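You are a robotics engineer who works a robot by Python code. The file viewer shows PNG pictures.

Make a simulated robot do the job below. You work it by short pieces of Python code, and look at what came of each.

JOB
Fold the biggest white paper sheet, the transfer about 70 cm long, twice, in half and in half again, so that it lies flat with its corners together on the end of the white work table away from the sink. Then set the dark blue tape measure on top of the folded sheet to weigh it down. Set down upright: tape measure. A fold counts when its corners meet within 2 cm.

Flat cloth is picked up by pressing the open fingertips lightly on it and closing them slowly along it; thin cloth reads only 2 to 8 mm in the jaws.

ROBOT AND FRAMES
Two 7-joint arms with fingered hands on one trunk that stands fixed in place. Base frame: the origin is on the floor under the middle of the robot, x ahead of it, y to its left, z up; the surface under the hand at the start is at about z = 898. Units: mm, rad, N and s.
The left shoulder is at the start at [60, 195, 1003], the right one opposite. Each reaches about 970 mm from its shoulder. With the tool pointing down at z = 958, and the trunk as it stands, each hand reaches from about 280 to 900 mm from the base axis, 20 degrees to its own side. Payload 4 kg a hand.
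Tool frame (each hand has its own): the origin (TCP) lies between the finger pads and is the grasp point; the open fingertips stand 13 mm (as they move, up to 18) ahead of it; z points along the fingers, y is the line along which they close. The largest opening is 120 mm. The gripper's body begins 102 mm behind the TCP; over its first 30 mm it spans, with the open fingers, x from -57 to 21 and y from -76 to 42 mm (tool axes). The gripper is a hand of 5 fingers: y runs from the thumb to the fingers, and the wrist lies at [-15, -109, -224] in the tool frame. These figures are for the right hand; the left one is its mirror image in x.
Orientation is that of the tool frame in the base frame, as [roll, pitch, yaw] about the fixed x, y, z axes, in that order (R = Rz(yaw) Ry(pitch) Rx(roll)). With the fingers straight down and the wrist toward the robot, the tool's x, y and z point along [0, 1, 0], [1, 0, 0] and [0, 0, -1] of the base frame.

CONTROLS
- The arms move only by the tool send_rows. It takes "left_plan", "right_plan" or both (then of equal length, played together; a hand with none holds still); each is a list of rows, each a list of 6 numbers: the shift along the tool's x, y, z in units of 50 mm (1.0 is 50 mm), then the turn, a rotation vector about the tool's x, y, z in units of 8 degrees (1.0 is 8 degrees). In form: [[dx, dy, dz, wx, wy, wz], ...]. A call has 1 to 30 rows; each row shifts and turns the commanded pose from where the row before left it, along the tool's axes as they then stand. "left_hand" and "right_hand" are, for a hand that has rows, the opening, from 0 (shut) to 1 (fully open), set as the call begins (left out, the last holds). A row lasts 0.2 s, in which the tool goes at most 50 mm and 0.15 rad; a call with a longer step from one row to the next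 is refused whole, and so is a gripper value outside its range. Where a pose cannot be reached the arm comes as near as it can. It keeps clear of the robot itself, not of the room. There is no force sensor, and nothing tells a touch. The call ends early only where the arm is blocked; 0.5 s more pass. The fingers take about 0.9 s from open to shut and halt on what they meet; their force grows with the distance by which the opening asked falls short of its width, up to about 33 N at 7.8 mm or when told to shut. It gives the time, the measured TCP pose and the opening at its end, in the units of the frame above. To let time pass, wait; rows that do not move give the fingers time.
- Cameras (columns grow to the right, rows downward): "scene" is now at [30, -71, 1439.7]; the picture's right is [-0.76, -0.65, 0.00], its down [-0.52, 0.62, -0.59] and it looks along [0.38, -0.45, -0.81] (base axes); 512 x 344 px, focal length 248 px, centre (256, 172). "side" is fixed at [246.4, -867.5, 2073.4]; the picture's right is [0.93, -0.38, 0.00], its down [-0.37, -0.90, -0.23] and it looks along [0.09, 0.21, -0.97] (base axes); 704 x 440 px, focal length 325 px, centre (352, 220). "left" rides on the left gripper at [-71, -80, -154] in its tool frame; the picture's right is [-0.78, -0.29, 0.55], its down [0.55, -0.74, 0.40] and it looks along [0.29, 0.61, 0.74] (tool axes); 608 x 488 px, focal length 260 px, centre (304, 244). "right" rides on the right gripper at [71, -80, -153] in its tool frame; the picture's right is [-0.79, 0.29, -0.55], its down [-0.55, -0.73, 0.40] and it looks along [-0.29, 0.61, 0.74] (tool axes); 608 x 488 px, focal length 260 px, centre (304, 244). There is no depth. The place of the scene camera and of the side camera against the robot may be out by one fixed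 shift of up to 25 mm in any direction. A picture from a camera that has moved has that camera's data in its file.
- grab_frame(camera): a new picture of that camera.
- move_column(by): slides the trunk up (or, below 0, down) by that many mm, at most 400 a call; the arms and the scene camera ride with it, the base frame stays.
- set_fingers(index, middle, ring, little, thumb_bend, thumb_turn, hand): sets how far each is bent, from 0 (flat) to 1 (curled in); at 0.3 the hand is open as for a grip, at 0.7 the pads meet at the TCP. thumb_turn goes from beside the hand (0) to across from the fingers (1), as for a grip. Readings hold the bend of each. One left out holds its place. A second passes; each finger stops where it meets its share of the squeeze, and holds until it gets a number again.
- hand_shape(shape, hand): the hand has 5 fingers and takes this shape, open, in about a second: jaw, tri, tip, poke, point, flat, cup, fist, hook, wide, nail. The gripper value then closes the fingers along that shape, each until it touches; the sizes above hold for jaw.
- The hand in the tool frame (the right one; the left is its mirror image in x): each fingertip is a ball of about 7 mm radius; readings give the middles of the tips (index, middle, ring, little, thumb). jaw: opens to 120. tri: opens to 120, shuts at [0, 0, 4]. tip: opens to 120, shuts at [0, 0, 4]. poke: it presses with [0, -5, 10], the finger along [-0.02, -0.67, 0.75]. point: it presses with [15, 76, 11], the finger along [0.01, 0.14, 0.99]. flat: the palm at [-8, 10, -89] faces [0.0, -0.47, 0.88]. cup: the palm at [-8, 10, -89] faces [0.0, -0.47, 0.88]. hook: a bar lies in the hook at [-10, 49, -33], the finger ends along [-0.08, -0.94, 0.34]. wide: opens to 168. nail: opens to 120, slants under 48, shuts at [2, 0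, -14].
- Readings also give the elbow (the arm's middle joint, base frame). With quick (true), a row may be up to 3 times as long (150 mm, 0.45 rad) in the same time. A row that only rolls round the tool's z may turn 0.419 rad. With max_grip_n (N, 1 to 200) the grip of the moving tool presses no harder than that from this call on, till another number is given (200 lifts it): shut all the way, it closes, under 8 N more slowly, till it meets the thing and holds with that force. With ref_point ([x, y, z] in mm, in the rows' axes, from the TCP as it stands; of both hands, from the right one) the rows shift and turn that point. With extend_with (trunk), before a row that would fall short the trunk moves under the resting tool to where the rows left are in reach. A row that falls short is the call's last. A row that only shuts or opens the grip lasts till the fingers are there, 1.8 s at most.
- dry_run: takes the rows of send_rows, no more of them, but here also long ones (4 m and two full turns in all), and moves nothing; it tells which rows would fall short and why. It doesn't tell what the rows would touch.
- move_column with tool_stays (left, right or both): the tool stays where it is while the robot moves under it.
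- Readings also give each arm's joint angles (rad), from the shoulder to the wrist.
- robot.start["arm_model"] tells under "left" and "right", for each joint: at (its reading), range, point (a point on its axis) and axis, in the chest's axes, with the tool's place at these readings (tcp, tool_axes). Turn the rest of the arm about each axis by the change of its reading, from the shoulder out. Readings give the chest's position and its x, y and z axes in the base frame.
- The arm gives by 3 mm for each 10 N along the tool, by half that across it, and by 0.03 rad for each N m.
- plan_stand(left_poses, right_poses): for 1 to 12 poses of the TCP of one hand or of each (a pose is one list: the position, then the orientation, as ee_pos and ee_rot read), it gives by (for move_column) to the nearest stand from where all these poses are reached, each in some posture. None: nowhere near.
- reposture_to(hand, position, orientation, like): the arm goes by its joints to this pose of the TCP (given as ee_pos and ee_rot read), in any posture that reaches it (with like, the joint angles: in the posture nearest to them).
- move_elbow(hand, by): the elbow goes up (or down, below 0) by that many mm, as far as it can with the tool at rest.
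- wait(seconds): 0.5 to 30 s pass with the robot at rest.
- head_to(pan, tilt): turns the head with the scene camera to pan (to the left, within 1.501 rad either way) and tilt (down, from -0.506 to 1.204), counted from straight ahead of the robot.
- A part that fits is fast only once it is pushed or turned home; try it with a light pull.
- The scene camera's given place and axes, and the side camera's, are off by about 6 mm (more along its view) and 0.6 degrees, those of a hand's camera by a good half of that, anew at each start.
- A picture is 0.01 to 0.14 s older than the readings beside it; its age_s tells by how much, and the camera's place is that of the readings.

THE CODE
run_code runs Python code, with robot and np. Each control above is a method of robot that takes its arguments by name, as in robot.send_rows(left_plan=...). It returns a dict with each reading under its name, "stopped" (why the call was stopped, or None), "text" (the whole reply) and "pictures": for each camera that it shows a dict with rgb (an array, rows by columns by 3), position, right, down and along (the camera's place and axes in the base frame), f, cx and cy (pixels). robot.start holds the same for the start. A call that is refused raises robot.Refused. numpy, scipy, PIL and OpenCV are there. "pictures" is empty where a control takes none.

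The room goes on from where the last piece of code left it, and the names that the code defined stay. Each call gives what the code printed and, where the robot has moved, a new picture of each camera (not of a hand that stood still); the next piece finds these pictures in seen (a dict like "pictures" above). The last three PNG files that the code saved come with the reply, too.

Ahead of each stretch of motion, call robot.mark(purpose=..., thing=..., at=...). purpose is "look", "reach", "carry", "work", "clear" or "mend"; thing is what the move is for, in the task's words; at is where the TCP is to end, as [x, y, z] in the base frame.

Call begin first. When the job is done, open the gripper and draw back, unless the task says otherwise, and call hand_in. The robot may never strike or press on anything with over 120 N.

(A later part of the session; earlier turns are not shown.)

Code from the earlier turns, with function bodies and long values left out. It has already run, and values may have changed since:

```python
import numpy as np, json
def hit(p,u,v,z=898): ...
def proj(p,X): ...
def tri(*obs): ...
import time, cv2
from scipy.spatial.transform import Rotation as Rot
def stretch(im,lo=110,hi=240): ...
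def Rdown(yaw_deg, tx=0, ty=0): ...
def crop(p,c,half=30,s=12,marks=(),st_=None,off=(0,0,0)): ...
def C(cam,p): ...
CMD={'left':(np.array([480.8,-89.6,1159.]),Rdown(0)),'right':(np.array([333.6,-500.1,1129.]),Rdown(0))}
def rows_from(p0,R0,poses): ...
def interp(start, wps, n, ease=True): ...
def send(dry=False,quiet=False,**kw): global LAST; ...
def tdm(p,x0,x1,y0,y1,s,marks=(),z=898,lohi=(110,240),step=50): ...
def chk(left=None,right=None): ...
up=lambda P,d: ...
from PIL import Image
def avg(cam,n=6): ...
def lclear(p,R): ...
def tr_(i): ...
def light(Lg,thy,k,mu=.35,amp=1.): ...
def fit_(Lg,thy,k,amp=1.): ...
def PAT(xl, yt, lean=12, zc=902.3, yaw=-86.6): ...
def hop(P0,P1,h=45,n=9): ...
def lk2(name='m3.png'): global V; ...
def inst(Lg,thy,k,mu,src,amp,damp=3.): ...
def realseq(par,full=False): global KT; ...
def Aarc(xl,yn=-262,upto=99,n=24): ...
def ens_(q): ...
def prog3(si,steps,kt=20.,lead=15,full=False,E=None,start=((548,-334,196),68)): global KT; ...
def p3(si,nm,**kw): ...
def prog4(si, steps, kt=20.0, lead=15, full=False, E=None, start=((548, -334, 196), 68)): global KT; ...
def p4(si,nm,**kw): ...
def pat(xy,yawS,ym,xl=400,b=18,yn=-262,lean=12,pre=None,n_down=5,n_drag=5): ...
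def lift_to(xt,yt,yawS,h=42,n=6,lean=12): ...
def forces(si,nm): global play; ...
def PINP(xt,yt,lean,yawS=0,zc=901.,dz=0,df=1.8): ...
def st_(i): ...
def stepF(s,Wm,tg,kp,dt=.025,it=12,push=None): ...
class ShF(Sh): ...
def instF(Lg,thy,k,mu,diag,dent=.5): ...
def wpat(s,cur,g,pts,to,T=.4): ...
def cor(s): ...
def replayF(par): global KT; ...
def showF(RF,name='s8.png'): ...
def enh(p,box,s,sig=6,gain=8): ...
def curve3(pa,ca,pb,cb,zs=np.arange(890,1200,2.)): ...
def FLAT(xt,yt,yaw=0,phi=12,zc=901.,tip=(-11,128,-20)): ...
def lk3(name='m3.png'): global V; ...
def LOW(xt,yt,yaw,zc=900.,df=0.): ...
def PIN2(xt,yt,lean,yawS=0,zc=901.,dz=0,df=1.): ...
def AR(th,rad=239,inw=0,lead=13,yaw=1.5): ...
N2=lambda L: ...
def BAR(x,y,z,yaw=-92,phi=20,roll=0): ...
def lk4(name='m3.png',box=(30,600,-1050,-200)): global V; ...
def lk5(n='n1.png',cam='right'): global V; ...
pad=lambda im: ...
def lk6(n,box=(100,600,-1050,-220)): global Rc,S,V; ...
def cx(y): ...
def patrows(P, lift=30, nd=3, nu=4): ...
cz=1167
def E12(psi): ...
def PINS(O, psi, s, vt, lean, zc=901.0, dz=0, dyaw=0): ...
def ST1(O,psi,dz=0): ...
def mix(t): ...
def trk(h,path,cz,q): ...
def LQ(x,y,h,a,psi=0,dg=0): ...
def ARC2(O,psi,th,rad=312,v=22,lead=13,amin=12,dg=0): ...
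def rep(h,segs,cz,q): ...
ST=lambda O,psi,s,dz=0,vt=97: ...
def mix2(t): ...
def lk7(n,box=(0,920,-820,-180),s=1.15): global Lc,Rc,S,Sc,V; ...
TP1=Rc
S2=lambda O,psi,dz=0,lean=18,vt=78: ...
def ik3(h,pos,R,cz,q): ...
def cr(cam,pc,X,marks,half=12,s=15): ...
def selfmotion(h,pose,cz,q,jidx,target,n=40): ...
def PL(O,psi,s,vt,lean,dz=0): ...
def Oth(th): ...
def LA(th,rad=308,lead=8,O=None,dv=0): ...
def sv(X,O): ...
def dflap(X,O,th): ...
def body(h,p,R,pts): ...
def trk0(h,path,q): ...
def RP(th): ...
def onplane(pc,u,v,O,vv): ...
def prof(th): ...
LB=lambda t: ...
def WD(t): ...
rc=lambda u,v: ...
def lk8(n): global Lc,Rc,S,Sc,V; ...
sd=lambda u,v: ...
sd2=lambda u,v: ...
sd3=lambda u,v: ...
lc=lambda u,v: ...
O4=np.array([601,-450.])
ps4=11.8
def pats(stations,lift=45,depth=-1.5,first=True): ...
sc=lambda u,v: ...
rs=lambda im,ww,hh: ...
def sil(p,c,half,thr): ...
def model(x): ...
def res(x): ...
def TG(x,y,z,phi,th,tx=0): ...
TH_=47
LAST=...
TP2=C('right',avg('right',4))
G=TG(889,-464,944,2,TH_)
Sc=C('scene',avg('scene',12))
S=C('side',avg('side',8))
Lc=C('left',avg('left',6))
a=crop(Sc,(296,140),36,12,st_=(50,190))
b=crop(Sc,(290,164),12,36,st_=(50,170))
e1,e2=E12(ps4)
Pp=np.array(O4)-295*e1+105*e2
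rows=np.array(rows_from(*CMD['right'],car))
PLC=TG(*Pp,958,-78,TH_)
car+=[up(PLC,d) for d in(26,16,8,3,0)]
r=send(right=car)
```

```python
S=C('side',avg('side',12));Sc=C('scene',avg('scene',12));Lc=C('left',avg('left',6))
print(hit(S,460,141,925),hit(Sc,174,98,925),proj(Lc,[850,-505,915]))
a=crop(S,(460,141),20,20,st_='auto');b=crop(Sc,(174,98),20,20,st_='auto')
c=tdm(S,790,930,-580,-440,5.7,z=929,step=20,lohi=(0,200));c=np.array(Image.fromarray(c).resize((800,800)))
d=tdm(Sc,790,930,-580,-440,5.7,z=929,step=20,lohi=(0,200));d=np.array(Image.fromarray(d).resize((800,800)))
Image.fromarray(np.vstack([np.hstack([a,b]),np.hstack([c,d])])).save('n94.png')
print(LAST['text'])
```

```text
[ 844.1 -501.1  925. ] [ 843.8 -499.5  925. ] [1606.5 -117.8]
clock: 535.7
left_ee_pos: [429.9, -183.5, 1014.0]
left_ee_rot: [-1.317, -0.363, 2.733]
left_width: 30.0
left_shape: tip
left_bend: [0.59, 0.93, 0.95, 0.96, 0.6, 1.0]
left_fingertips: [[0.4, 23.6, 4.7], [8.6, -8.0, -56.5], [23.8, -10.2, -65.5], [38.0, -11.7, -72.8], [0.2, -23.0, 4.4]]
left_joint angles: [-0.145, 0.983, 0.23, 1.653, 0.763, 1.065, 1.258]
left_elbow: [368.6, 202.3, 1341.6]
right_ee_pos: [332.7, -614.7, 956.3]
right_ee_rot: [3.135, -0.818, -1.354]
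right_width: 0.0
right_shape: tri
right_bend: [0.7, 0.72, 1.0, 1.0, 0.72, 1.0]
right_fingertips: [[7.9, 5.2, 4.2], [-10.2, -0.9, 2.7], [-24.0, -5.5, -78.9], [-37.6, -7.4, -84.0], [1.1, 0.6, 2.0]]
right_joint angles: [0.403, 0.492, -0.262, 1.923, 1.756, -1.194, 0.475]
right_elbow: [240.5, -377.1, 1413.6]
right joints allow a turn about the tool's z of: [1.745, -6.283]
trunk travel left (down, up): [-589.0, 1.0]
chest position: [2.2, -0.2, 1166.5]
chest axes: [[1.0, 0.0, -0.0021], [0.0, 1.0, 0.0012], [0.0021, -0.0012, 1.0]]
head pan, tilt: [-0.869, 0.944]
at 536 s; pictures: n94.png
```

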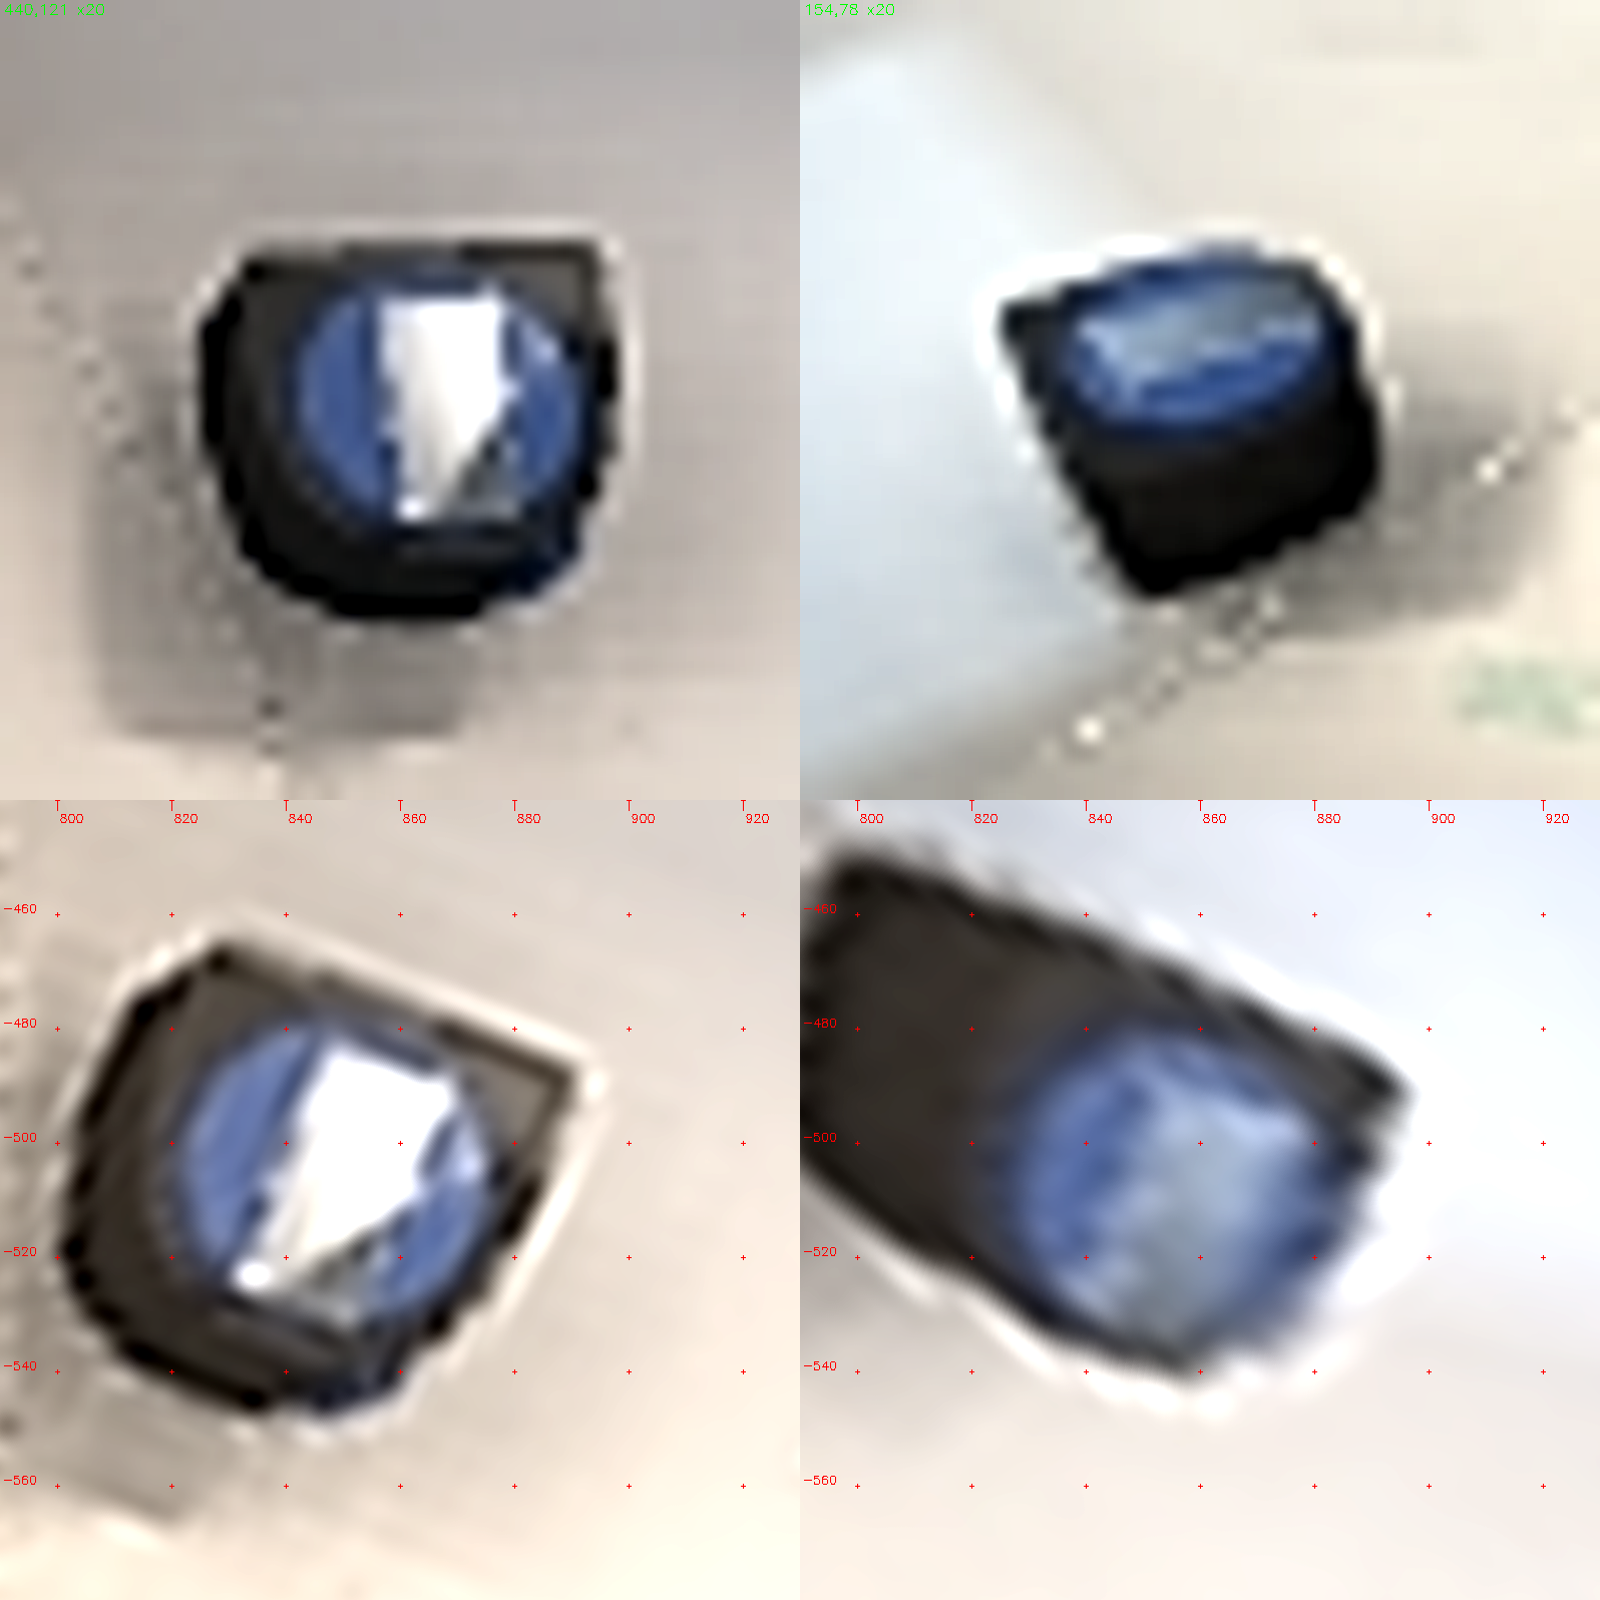

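```python
for n,a,b in [('cbr',(459,135.9),(170.5,97.8)),('cbf',(465.2,135.6),(168,94.1)),('ctf',(465.8,147),(177.5,91.8)),('ctr',(459.9,147),(180,94.5))]: print(n,*tri((S,*a),(Sc,*b)))
q0=np.array(LAST['right_joint angles'])
G1=TG(842,-504,921,-21,44);PG1=(G1[0]-G1[1][:,2]*60+[0,0,50],G1[1])
p1=interp(CMD['right'],[(CMD['right'][0]+[40,15,55],TG(0,0,0,-74,46)[1]),TG(600,-530,1040,-45,45),PG1],18)
print(chk(right=p1+interp(PG1,[G1],5)))
D1=TG(735,-450,921,-50,44)
G2=TG(735,-450,921,40,45)
def TU(x,y,z,psi,ty): return (np.array([x,y,z],float),Rdown(psi,0,ty))
segs=[('to pre',p1),('in',interp(PG1,[G1],5)),('move',interp(G1,[D1],8)),('regrip',interp(D1,[up(D1,70),up(G2,70),G2],16))]
q=rep('right',segs,cz,q0)
for psi in (-20,-50,-78,-110,-140):
    U1=TU(735,-450,960,-50,45);U2=TU(640,-480,1010,(psi-50)/2,0);U3=TU(480,-560,1010,psi,-45);U4=TU(334,-613,935,psi,-45)
    print('psi',psi);rep('right',[('turn',interp(G2,[U1,U2,U3],20)),('place',interp(U3,[up(U4,50),U4],10))],cz,q)
```

```text
cbr [ 844.2 -484.4  935. ] [array([-0.1,  0.1]), array([-0.1, -0. ])]
cbf [ 866.8 -491.9  937.3] [array([ 0.2, -0.3]), array([0.3, 0.1])]
ctf [ 852.6 -531.6  931.7] [array([ 0.5, -0.8]), array([0.7, 0.4])]
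ctr [ 829.4 -524.7  934. ] [array([ 0.2, -0.4]), array([0.4, 0.2])]
every row is in reach
   to pre err 0.0 margin 0.65 j4 [0.2, 0.96, -0.04, 0.92, 1.75, -0.97, -0.51] elbow [ 363. -312. 1309.] wrist [ 687. -328. 1165.]
   in err 0.0 margin 0.48 j4 [0.29, 1.28, 0.09, 0.51, 1.68, -0.97, -0.61] elbow [ 395. -308. 1194.] wrist [ 726. -343. 1071.]
   move err 0.0 margin 0.52 j4 [0.15, 1.2, -0.02, 0.78, 1.81, -1.42, -0.13] elbow [ 398. -275. 1237.] wrist [ 711. -253. 1072.]
   regrip err 0.0 margin 0.56 j6 [0.74, 0.81, 0.42, 1.47, 0.39, -0.14, -0.07] elbow [ 275. -436. 1312.] wrist [ 536. -475. 1069.]
psi -20
   turn err 0.0 margin 0.50 j4 [-0.66, 1.12, -1.36, 2.06, 0.33, -0.15, -0.31] elbow [ 337.  -89. 1362.] wrist [ 428. -384. 1179.]
   place err 0.0 margin 0.27 j4 [0.03, 0.46, -0.71, 2.29, 0.55, -0.72, -1.18] elbow [ 241. -328. 1442.] wrist [ 282. -437. 1104.]
psi -50
   turn err 0.0 margin 0.72 j4 [-0.58, 1.28, -1.38, 1.85, -0.21, 0.39, 0.63] elbow [ 365.  -82. 1309.] wrist [ 523. -382. 1179.]
   place err 0.0 margin 0.42 j4 [-0.42, 1.39, -1.38, 2.07, 0.47, -0.01, 0.02] elbow [ 392. -111. 1257.] wrist [ 377. -435. 1104.]
psi -78
   turn err 0.0 margin 0.95 j2 [-0.32, 1.1, -1.09, 1.51, -0.44, 1.01, 1.01] elbow [ 376. -179. 1328.] wrist [ 602. -423. 1179.]
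   place err 0.0 margin 0.60 j4 [-0.29, 1.17, -1.22, 1.94, -0.5, 0.51, 1.14] elbow [ 386. -181. 1306.] wrist [ 456. -476. 1104.]
psi -110
   turn err 0.0 margin 0.37 j6 [0.05, 1.13, -0.84, 0.97, -0.34, 1.64, 1.2] elbow [ 388. -280. 1271.] wrist [ 656. -508. 1179.]
   place err 0.0 margin 0.44 j6 [0.04, 1.03, -0.93, 1.53, -0.41, 1.15, 1.28] elbow [ 371. -292. 1306.] wrist [ 510. -561. 1104.]
psi -140
   turn err 136.0 margin 0.04 j6 [0.55, 1.33, 0.84, 0.21, -1.54, 1.97, 1.58] elbow [ 356. -389. 1184.] wrist [ 665. -589. 1199.]
   place err 988.9 margin 0.04 j4 [0.25, 1.4, -1.39, 0.99, 0.35, 1.68, 1.1] elbow [ 389. -327. 1176.] wrist [ 512. -656. 1104.]
at 536 s; pictures: scene, side
```

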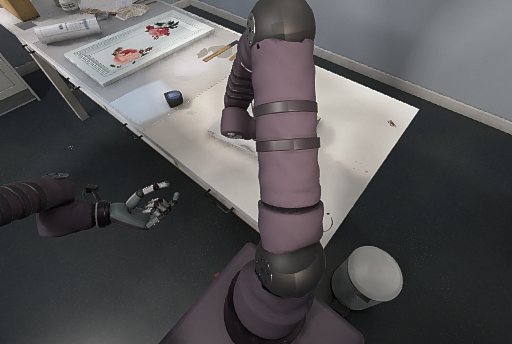

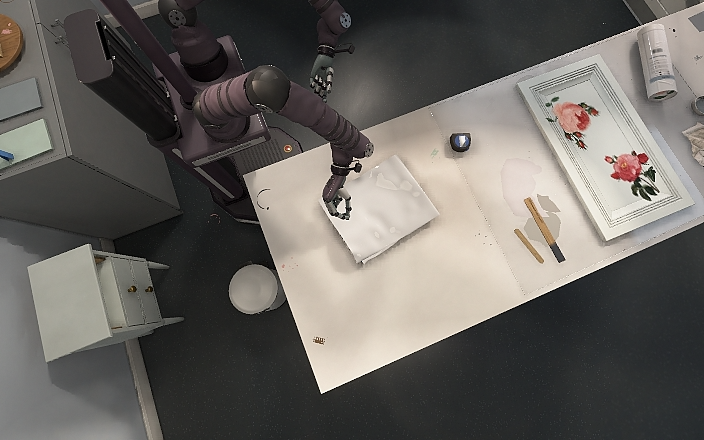

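```python
pl=np.array(LAST['left_ee_pos']);Rl=Rot.from_euler('xyz',LAST['left_ee_rot']).as_matrix()
pr=np.array(LAST['right_ee_pos']);Rr_=Rot.from_euler('xyz',LAST['right_ee_rot']).as_matrix()
mk=[pl+Rl@np.array(t) for t in LAST['left_fingertips']]+[pl]
mr=[pr+Rr_@np.array(t) for t in LAST['right_fingertips']]+[pr]
Lc=C('left',avg('left',6))
a=crop(Sc,(148,205),32,12,marks=mk,st_=(20,200));b=crop(S,(322,78),24,16,marks=mk,st_=(20,200))
c=crop(Lc,(410,300),48,8,marks=mr,st_=(10,190));d=crop(S,(340,200),24,16,marks=mr,st_=(10,200))
Image.fromarray(np.vstack([np.hstack([a,b]),np.hstack([c,d])])).save('n95.png')
```

```text
at 536 s; pictures: n95.png
```

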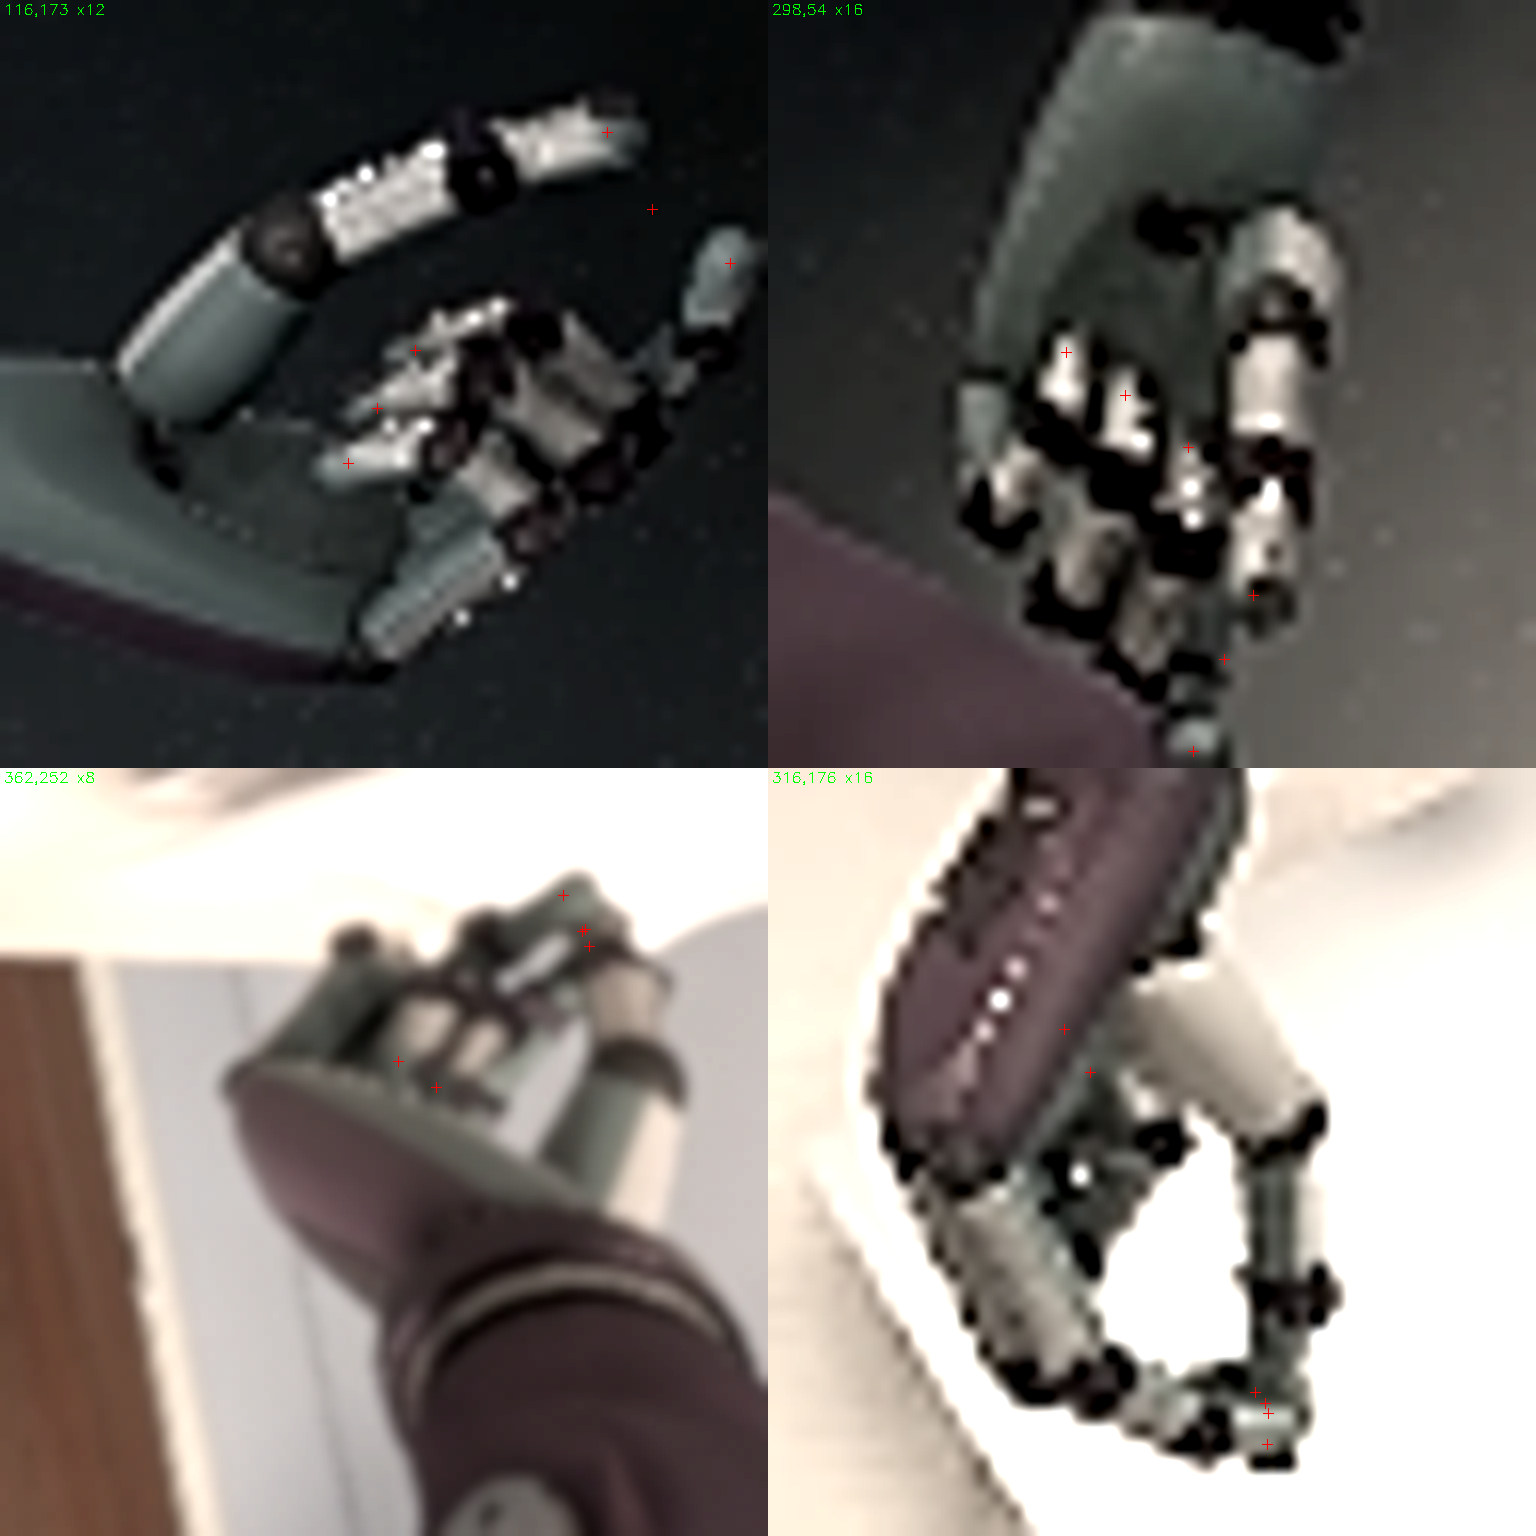

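```python
KN={}
ref,_=tri((Sc,116+378/12,173+408/12),(S,298+357/16,54+395/16))
for n,a,b in [('ringPIP',(166,212.6),(317.4,91.8)),('ringDIP',(156.6,204.3),(320.2,84)),('litPIP',(160.6,217.2),(312.4,86.5)),('litMCP',(146,227.5),(311.3,77.5)),('midPIP',(169.5,208.5),(321,96)),('midDIP',(160.5,200),(324.3,88.3)),('thIP',(156.3,187.5),(329.3,82.8))]:
    X,e=tri((Sc,*a),(S,*b));t=Rl.T@(X-pl);t[0]*=-1;KN[n]=t
    print(n,t,e,'height at 44: %.0f'%((G1[1]@t)[2]),'horiz %.0f'%(t[0]*.72+t[2]*.695))
```

```text
ringPIP [-24.5  34.1 -43.6] [array([-0.7, -0.2]), array([-0.3,  0.4])] height at 44: 14 horiz -48
ringDIP [-23.6  -3.  -44.9] [array([-0.4, -0.1]), array([-0.2,  0.3])] height at 44: 16 horiz -48
litPIP [-45.7  23.3 -54.1] [array([-0.3, -0.1]), array([-0.1,  0.2])] height at 44: 7 horiz -70
litMCP [-49.8  21.4 -97.5] [array([-0.5, -0.2]), array([-0.2,  0.3])] height at 44: 36 horiz -104
midPIP [ -8.9  40.4 -33.9] [array([-0.5, -0.2]), array([-0.2,  0.3])] height at 44: 18 horiz -30
midDIP [ -6.6   3.2 -35.3] [array([-0.4, -0.1]), array([-0.1,  0.3])] height at 44: 21 horiz -29
thIP [ -0.1 -33.5 -22.7] [array([-1.1, -0.4]), array([-0.4,  0.7])] height at 44: 16 horiz -16
at 536 s; pictures: none, as the robot has not moved
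```

```python
robot.mark(purpose='mend',thing='dark blue tape measure that slipped and lies on its side',at=[842.,-504.,921.])
r=send(right=p1,right_hand=0.85,max_grip_n=12)
TP4=C('right',avg('right',4))
def lying(x):
    cx,cy,yaw,L,T,H,r1,r2,z0=x;a=np.radians(yaw);ea=np.array([np.cos(a),np.sin(a),0]);ec=np.array([np.sin(a),-np.cos(a),0])
    pr=[(-L/2,0),(L/2,0)]+[(-L/2+r1-r1*np.cos(t),H-r1+r1*np.sin(t)) for t in np.linspace(0,np.pi/2,7)]+[(L/2-r2+r2*np.cos(t),H-r2+r2*np.sin(t)) for t in np.linspace(0,np.pi/2,7)]
    return np.array([[cx,cy,z0+t]+ea*l+ec*(h-H/2) for l,h in pr for t in(0,T)])
ML=lying([847,-506,-20,67,29,66,31,26,902])
c=proj(TP4,[847,-506,917]);Image.fromarray(crop(TP4,c.round(),60,10,marks=ML,st_='auto')).save('n96.png');print(c)
```

```text
t 539.7 stopped None chest 1167.4
right [ 802.2 -491.1 1012.8] err [-0.9 -2.  -1.4] rot [ 0.  -0.4 -0.1] w 101.2 elbow [360.8, -318.5, 1309.7]
[275.3 340.1]
at 540 s; pictures: scene, right, side, n96.png
```

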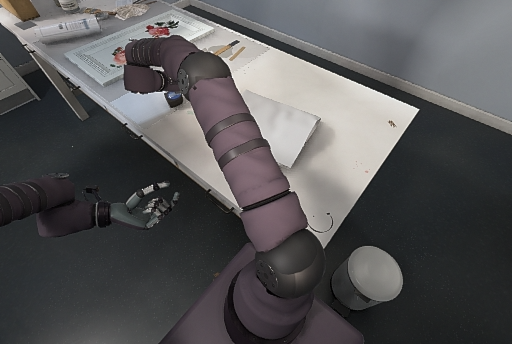

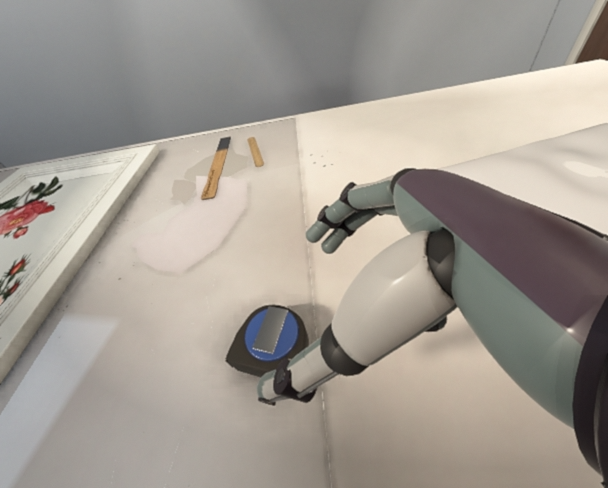

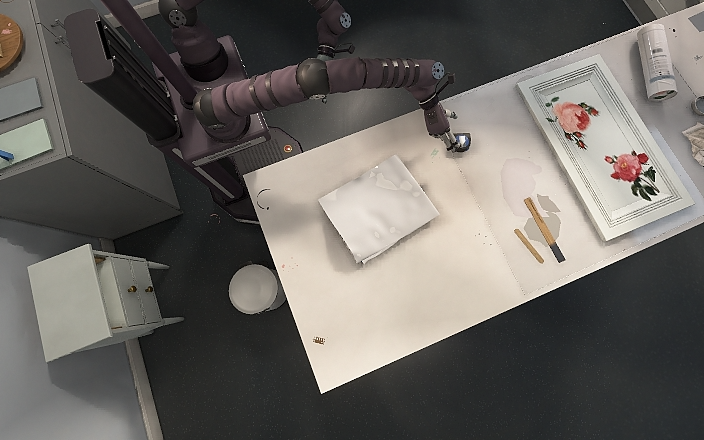

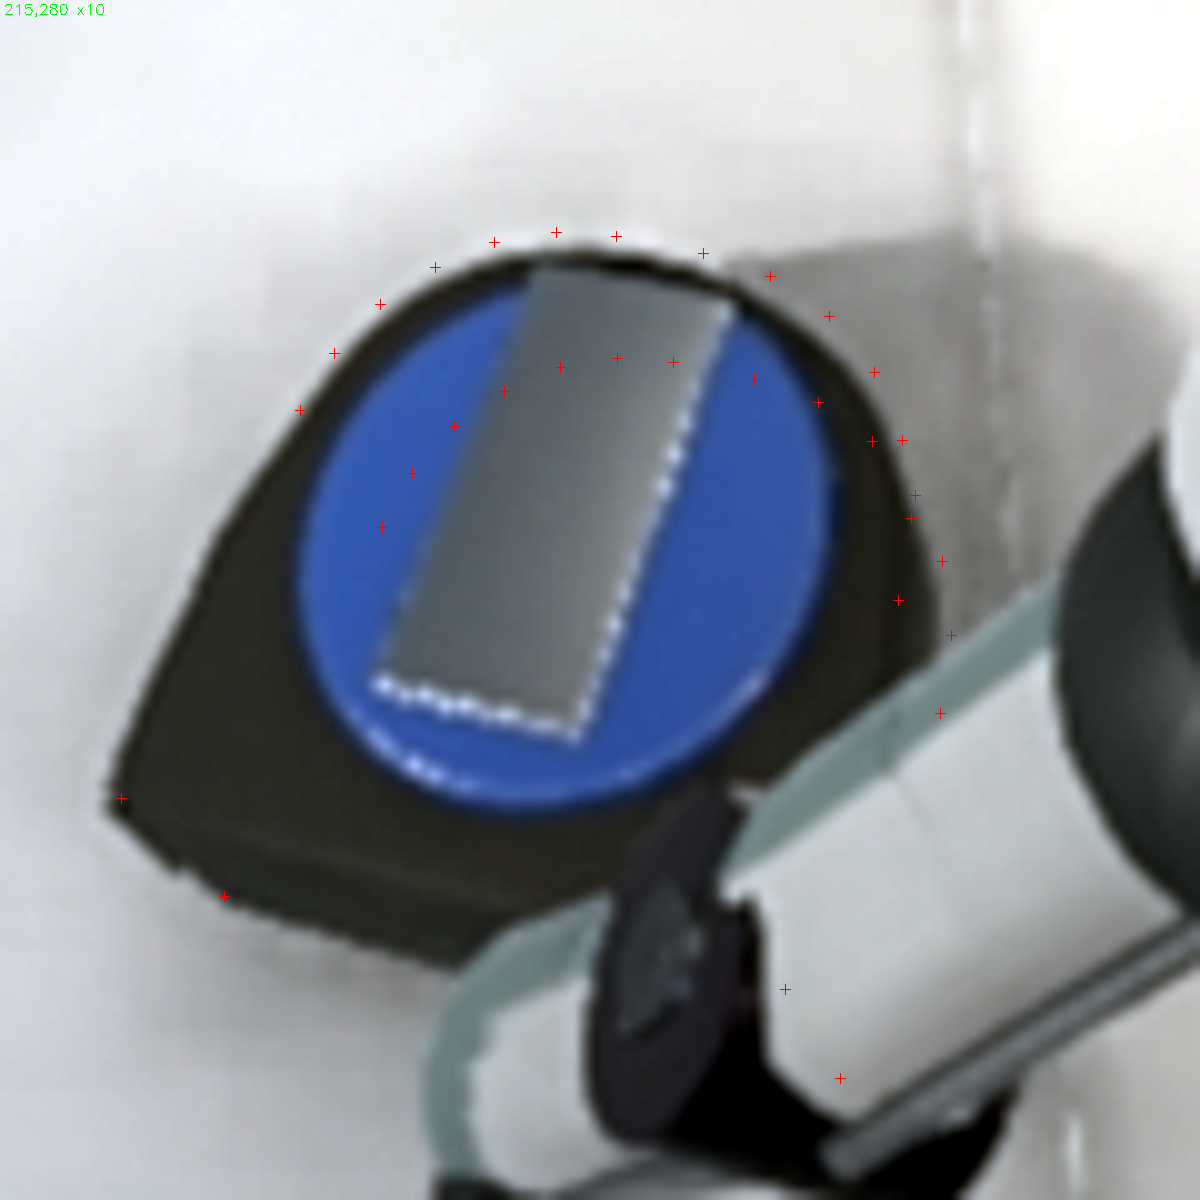

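```python
px=lambda u,v:(215+u/10,280+v/10)
cl={}
for n,a,b,c_ in [('cbr',(459,135.9),(170.5,97.8),px(581,745)),('cbf',(465.2,135.6),(168,94.1),px(372,690)),('ctf',(465.8,147),(177.5,91.8),px(538,262)),('ctr',(459.9,147),(180,94.5),px(738,303))]:
    print(n,*tri((S,*a),(Sc,*b),(TP4,*c_)),hit(TP4,*c_,935))
for n,p in dict(frontbot_top=(105,805),base_top=(500,895),front1=(215,545),front2=(340,365),top=(620,250),top2=(730,285),back=(865,385)).items(): print(n,hit(TP4,*px(*p),929))
for p in ((228,905),(450,972)): print('base low',hit(TP4,*px(*p),901))
```

```text
cbr [ 844.3 -484.5  935.2] [array([-0. ,  0.1]), array([-0.1, -0.1]), array([0.1, 0.3])] [ 844.4 -484.9  935. ]
cbf [ 865.3 -491.6  938. ] [array([-0.2, -0.3]), array([0.4, 0.2]), array([-1.6, -0.4])] [ 864.7 -492.3  935. ]
ctf [ 850.5 -532.6  934.8] [array([ 0.3, -0.7]), array([ 1. , -0.2]), array([-0.3,  2.5])] [ 850.2 -535.3  935. ]
ctr [ 828.7 -525.4  935.5] [array([ 0.3, -0.3]), array([ 0.5, -0.1]), array([0.3, 1.6])] [ 829.  -527.6  935. ]
frontbot_top [ 892.2 -486.8  929. ]
base_top [ 853.1 -474.6  929. ]
front1 [ 884.4 -511.4  929. ]
front2 [ 873.  -529.7  929. ]
top [ 842.8 -539.1  929. ]
top2 [ 830.9 -533.2  929. ]
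back [ 817.2 -519.9  929. ]
base low [ 889.7 -485.9  901. ]
base low [ 865.8 -477.1  901. ]
at 540 s; pictures: none, as the robot has not moved
```

```python
G1=TG(845.3,-506,920,-19,44)
r=send(right=interp(CMD['right'],[(G1[0]+[-8,3,35],G1[1]),G1],7))
A0=avg('right',2)
r=send(right=[G1],right_hand=0.0,max_grip_n=12);print(r['right_width'],r['right_fingertips'],r['right_bend'])
A1=avg('right',2)
r=send(right=[up(G1,4),up(G1,10)]);print(r['right_width'],r['right_fingertips'],r['right_bend'])
A2=avg('right',2)
r=robot.wait(seconds=1.0);print(r['right_width'],r['right_fingertips'],r['right_bend'],r['right_ee_pos'])
A3=avg('right',2)
ims=[crop(a,(295,300),100,4,st_=(10,220)) for a in(A0,A1,A2,A3)]
Image.fromarray(np.vstack([np.hstack(ims[:2]),np.hstack(ims[2:])])).save('n97.png')
```

```text
t 541.4 stopped None chest 1167.4
right [ 845.3 -505.1  921.2] err [0.  0.9 1.2] rot [0.1 0.  0.1] w 101.2 elbow [389.8, -311.5, 1205.3]
t 543.4 stopped None chest 1167.4
right [ 845.  -504.9  921. ] err [-0.3  1.1  1. ] rot [0.2 0.  0.1] w 62.0 elbow [389.8, -311.5, 1205.3]
62.0 [[8.8, 36.9, 4.8], [-9.1, 36.5, 4.3], [-24.2, -10.2, -69.3], [-36.9, -10.5, -76.4], [-0.2, -38.7, 3.4]] [0.5, 0.5, 0.97, 0.98, 0.49, 1.0]
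t 545.1 stopped None chest 1167.4
right [ 846.  -505.   930.6] err [0.7 1.  0.6] rot [ 0.1 -0.1  0.2] w 59.2 elbow [392.6, -312.0, 1210.4]
59.2 [[8.8, 36.9, 4.8], [-7.6, 37.2, 5.7], [-25.3, -5.5, -77.7], [-37.4, -6.5, -84.3], [-1.9, -40.0, 3.8]] [0.5, 0.5, 1.0, 1.0, 0.49, 1.0]
59.2 [[8.8, 36.9, 4.8], [-7.6, 37.2, 5.7], [-25.3, -5.5, -77.7], [-37.4, -6.5, -84.3], [-0.1, -40.9, 4.0]] [0.5, 0.5, 1.0, 1.0, 0.5, 1.0] [846.1, -505.2, 930.9]
at 546 s; pictures: scene, right, side, n97.png
```

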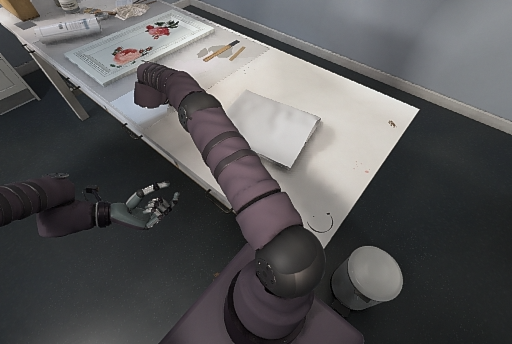

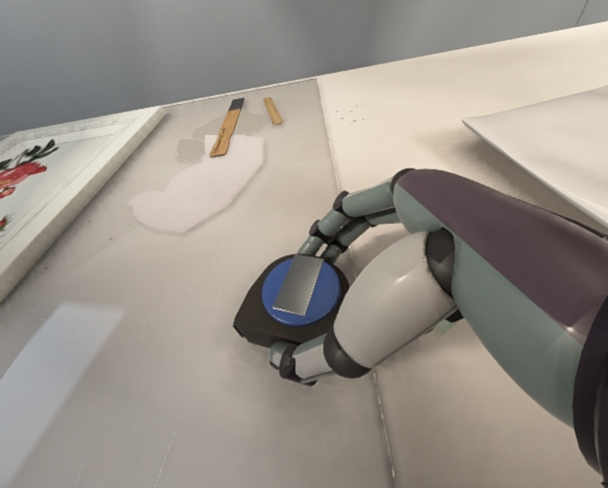

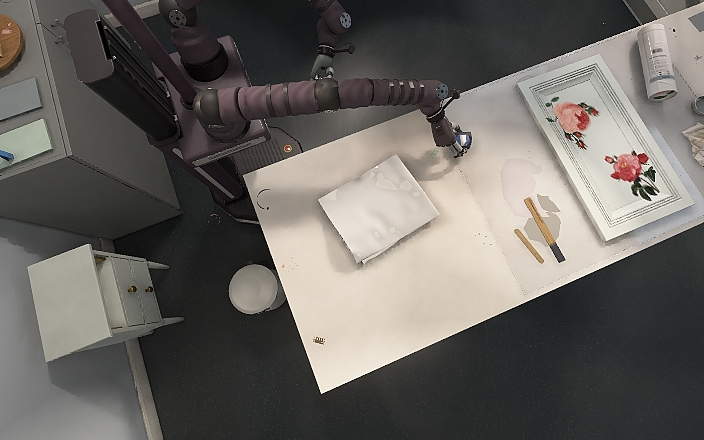

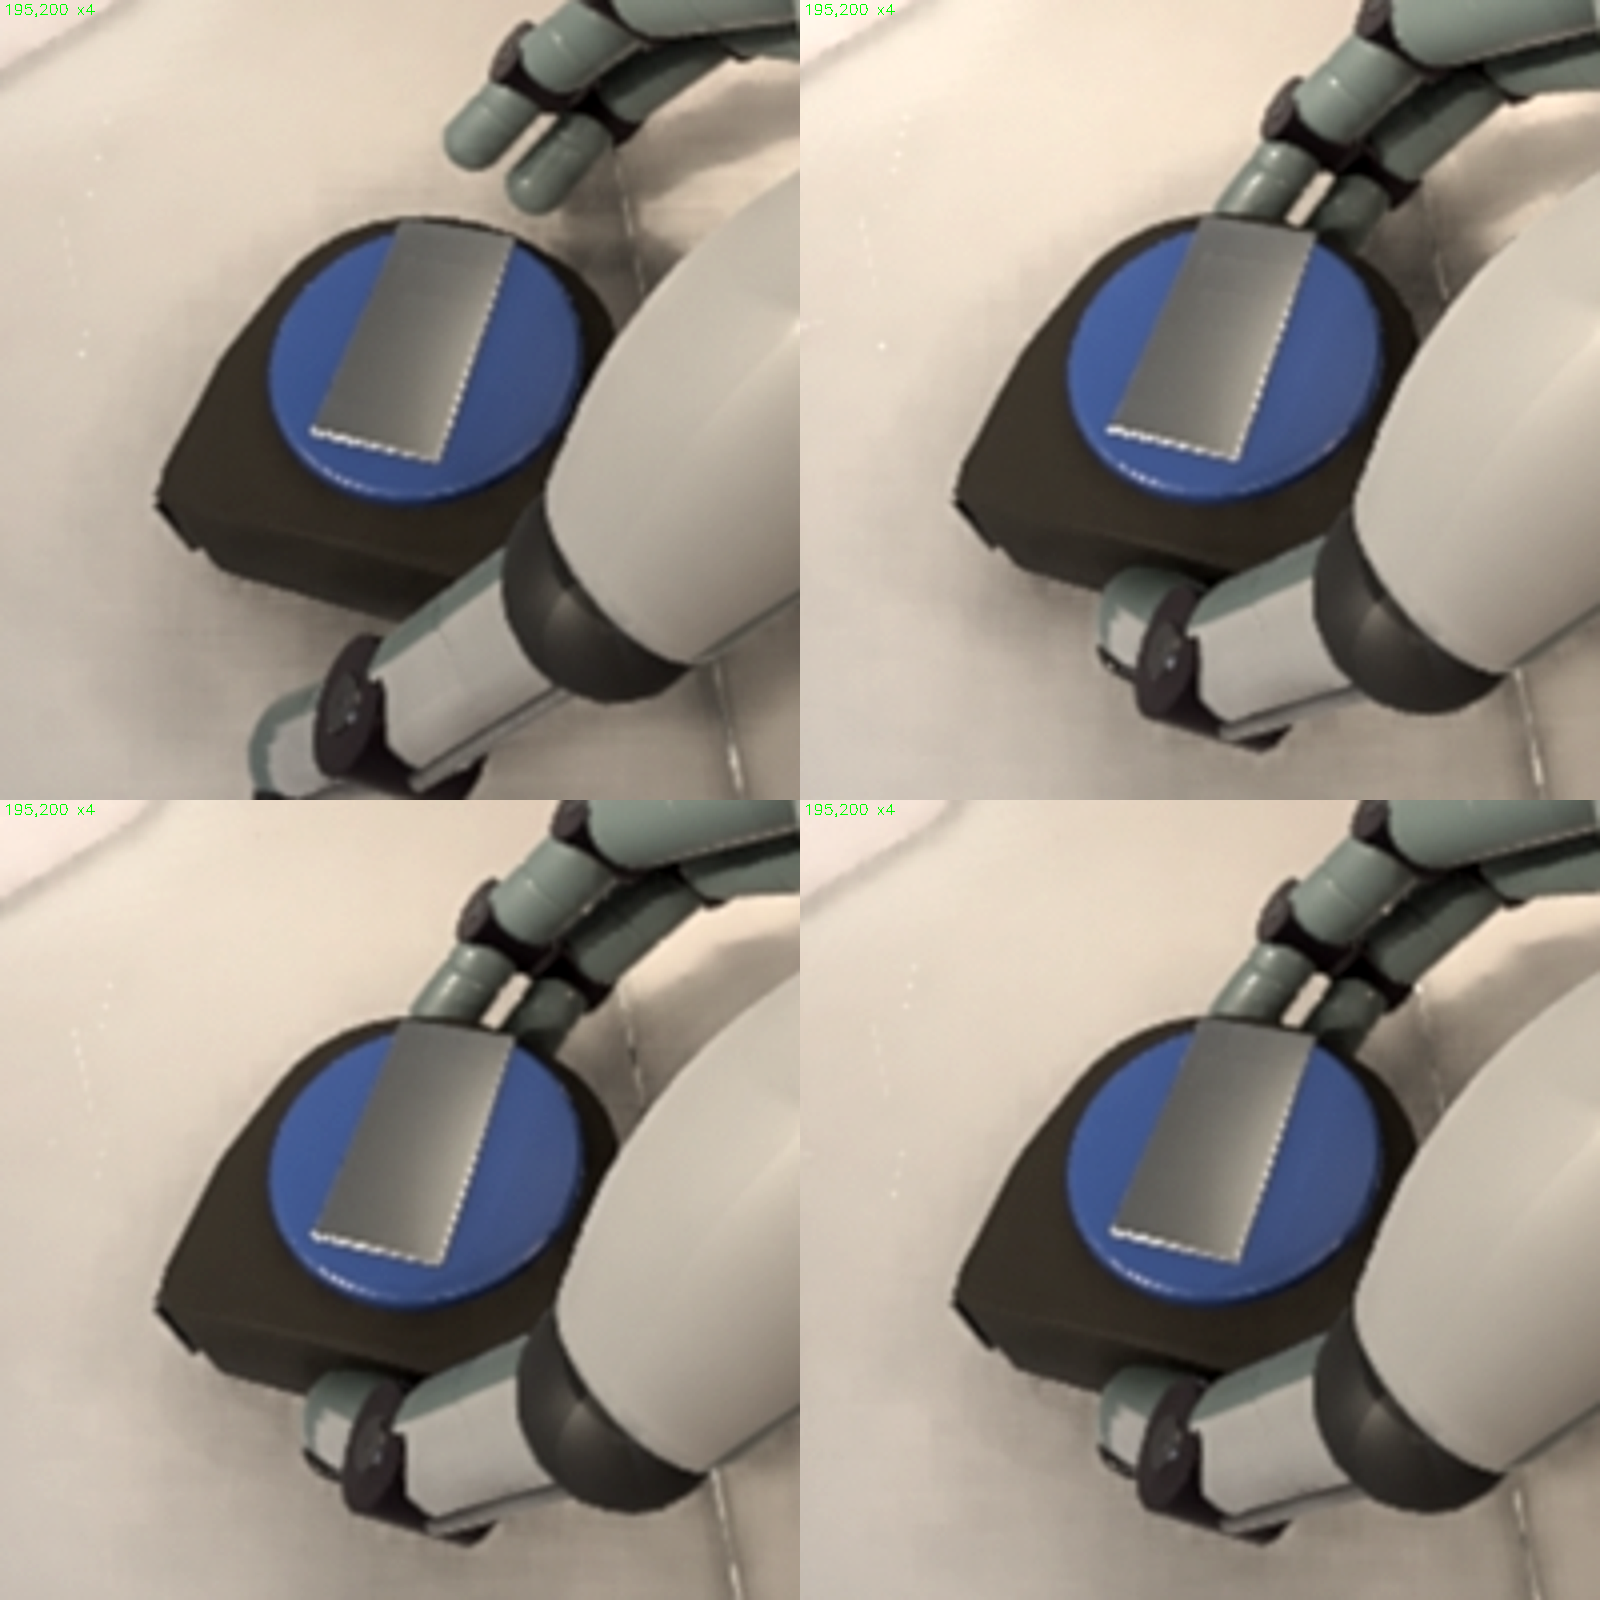

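```python
D1=TG(725,-455,919.5,-50,44)
robot.mark(purpose='mend',thing='tape measure, brought nearer to stand it up',at=[725.,-455.,919.5])
r=send(right=interp(CMD['right'],[TG(790,-482,932,-33,44),up(D1,9)],8)+[up(D1,3),D1]);print(r['right_width'],r['right_fingertips'],r['right_bend'])
A4=C('right',avg('right',3))
Image.fromarray(np.hstack([crop(a,(295,300),100,4,st_=(10,220)) for a in(A3,A4)])).save('n98.png')
```

```text
t 549.0 stopped None chest 1167.4
right [ 725.2 -454.9  920.2] err [0.2 0.1 0.7] rot [-0.2 -0.2 -0.1] w 59.2 elbow [393.9, -283.0, 1251.1]
59.2 [[8.8, 36.9, 4.8], [-7.6, 37.2, 5.7], [-25.3, -5.5, -77.7], [-37.4, -6.5, -84.3], [0.0, -38.8, 4.2]] [0.5, 0.5, 1.0, 1.0, 0.5, 1.0]
at 549 s; pictures: scene, right, side, n98.png
```

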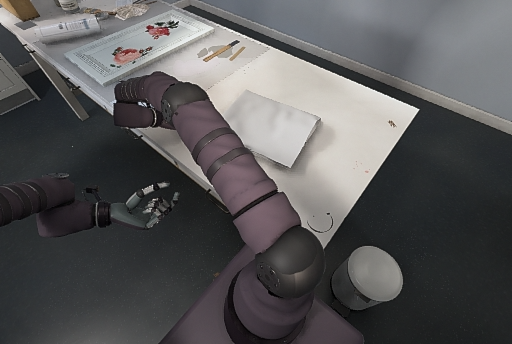

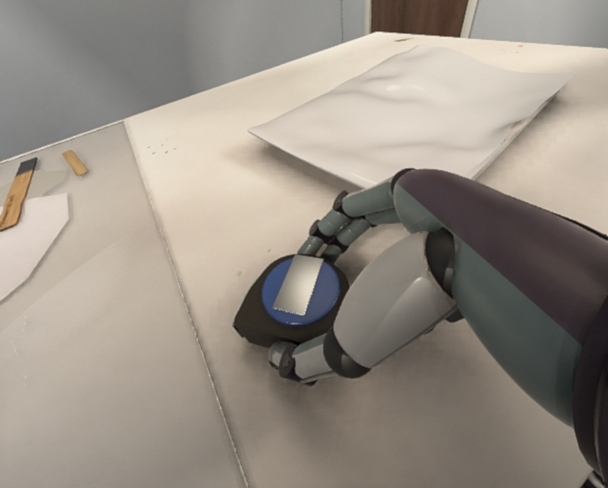

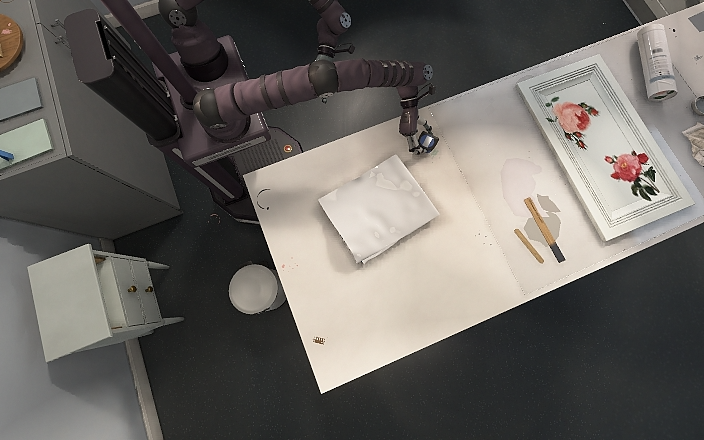

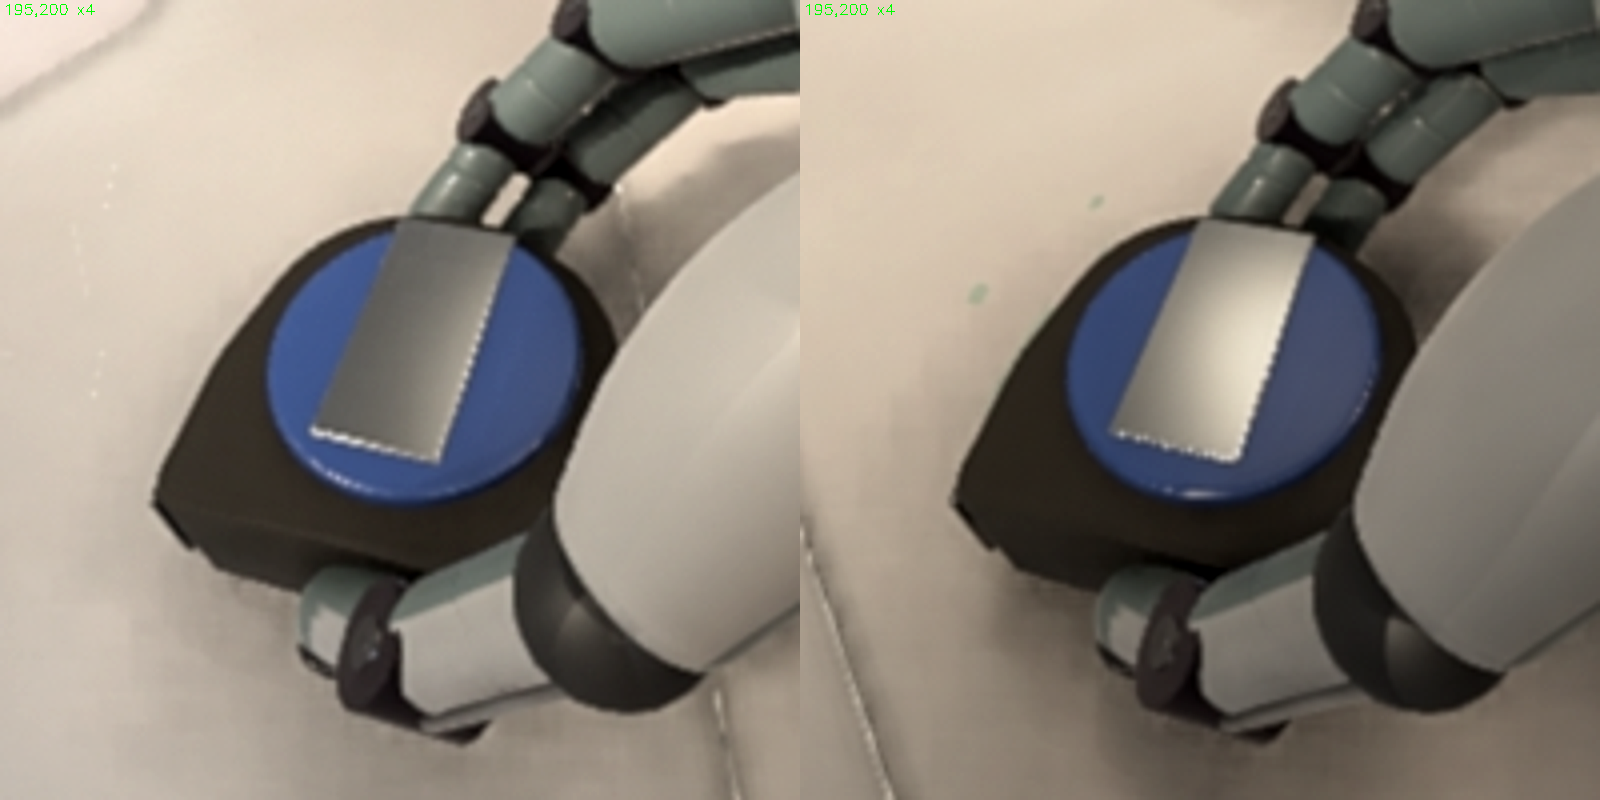

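```python
def tapeview(p,cen,yaw,z,sc=8,half=50):
    a=np.radians(yaw);ea=np.array([np.cos(a),np.sin(a),0]);ec=np.array([np.sin(a),-np.cos(a),0])
    g=(np.arange(2*half*sc)+.5)/sc-half;A,Cc=np.meshgrid(g,-g);X=np.array([cen[0],cen[1],z])+A[...,None]*ea+Cc[...,None]*ec
    d=X-np.array(p['position']);w=d@np.array(p['along']);u=p['cx']+p['f']*(d@np.array(p['right']))/w-.5;v=p['cy']+p['f']*(d@np.array(p['down']))/w-.5
    im=np.ascontiguousarray(stretch(cv2.remap(p['rgb'],u.astype(np.float32),v.astype(np.float32),cv2.INTER_CUBIC),0,150))
    for i in range(-40,41,10):
        for j in range(-40,41,10): cv2.drawMarker(im,(int((i+half)*sc),int((half-j)*sc)),(255,0,0) if i or j else (0,255,0),cv2.MARKER_CROSS,8,1)
    return im
def upview(p,cen,yaw,off,sc=8,half=50):
    a=np.radians(yaw);ea=np.array([np.cos(a),np.sin(a),0]);eb=np.array([-np.sin(a),np.cos(a),0])
    g=(np.arange(2*half*sc)+.5)/sc-half;A,Cc=np.meshgrid(g,-g);X=np.array(cen)+off*eb+A[...,None]*ea+Cc[...,None]*np.array([0,0,1.])
    d=X-np.array(p['position']);w=d@np.array(p['along']);u=p['cx']+p['f']*(d@np.array(p['right']))/w-.5;v=p['cy']+p['f']*(d@np.array(p['down']))/w-.5
    im=np.ascontiguousarray(stretch(cv2.remap(p['rgb'],u.astype(np.float32),v.astype(np.float32),cv2.INTER_CUBIC),0,110))
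    for i in range(-40,41,10):
        for j in range(-40,41,10): cv2.drawMarker(im,(int((i+half)*sc),int((half-j)*sc)),(255,0,0) if i or j else (0,255,0),cv2.MARKER_CROSS,8,1)
    return im
cen2=D1[0][:2]+3*np.array([np.cos(np.radians(-50)),np.sin(np.radians(-50))]);print(cen2)
Image.fromarray(np.vstack([np.hstack([tapeview(A4,cen2,-50,929),tapeview(TP4,(848,-507),-19,929)]),np.hstack([upview(TP1,[892,-465,937],2,14.5),upview(TP2,[892,-465,937],2,14.5)])])).save('n99.png')
```

```text
[ 726.9 -457.3]
at 549 s; pictures: n99.png
```

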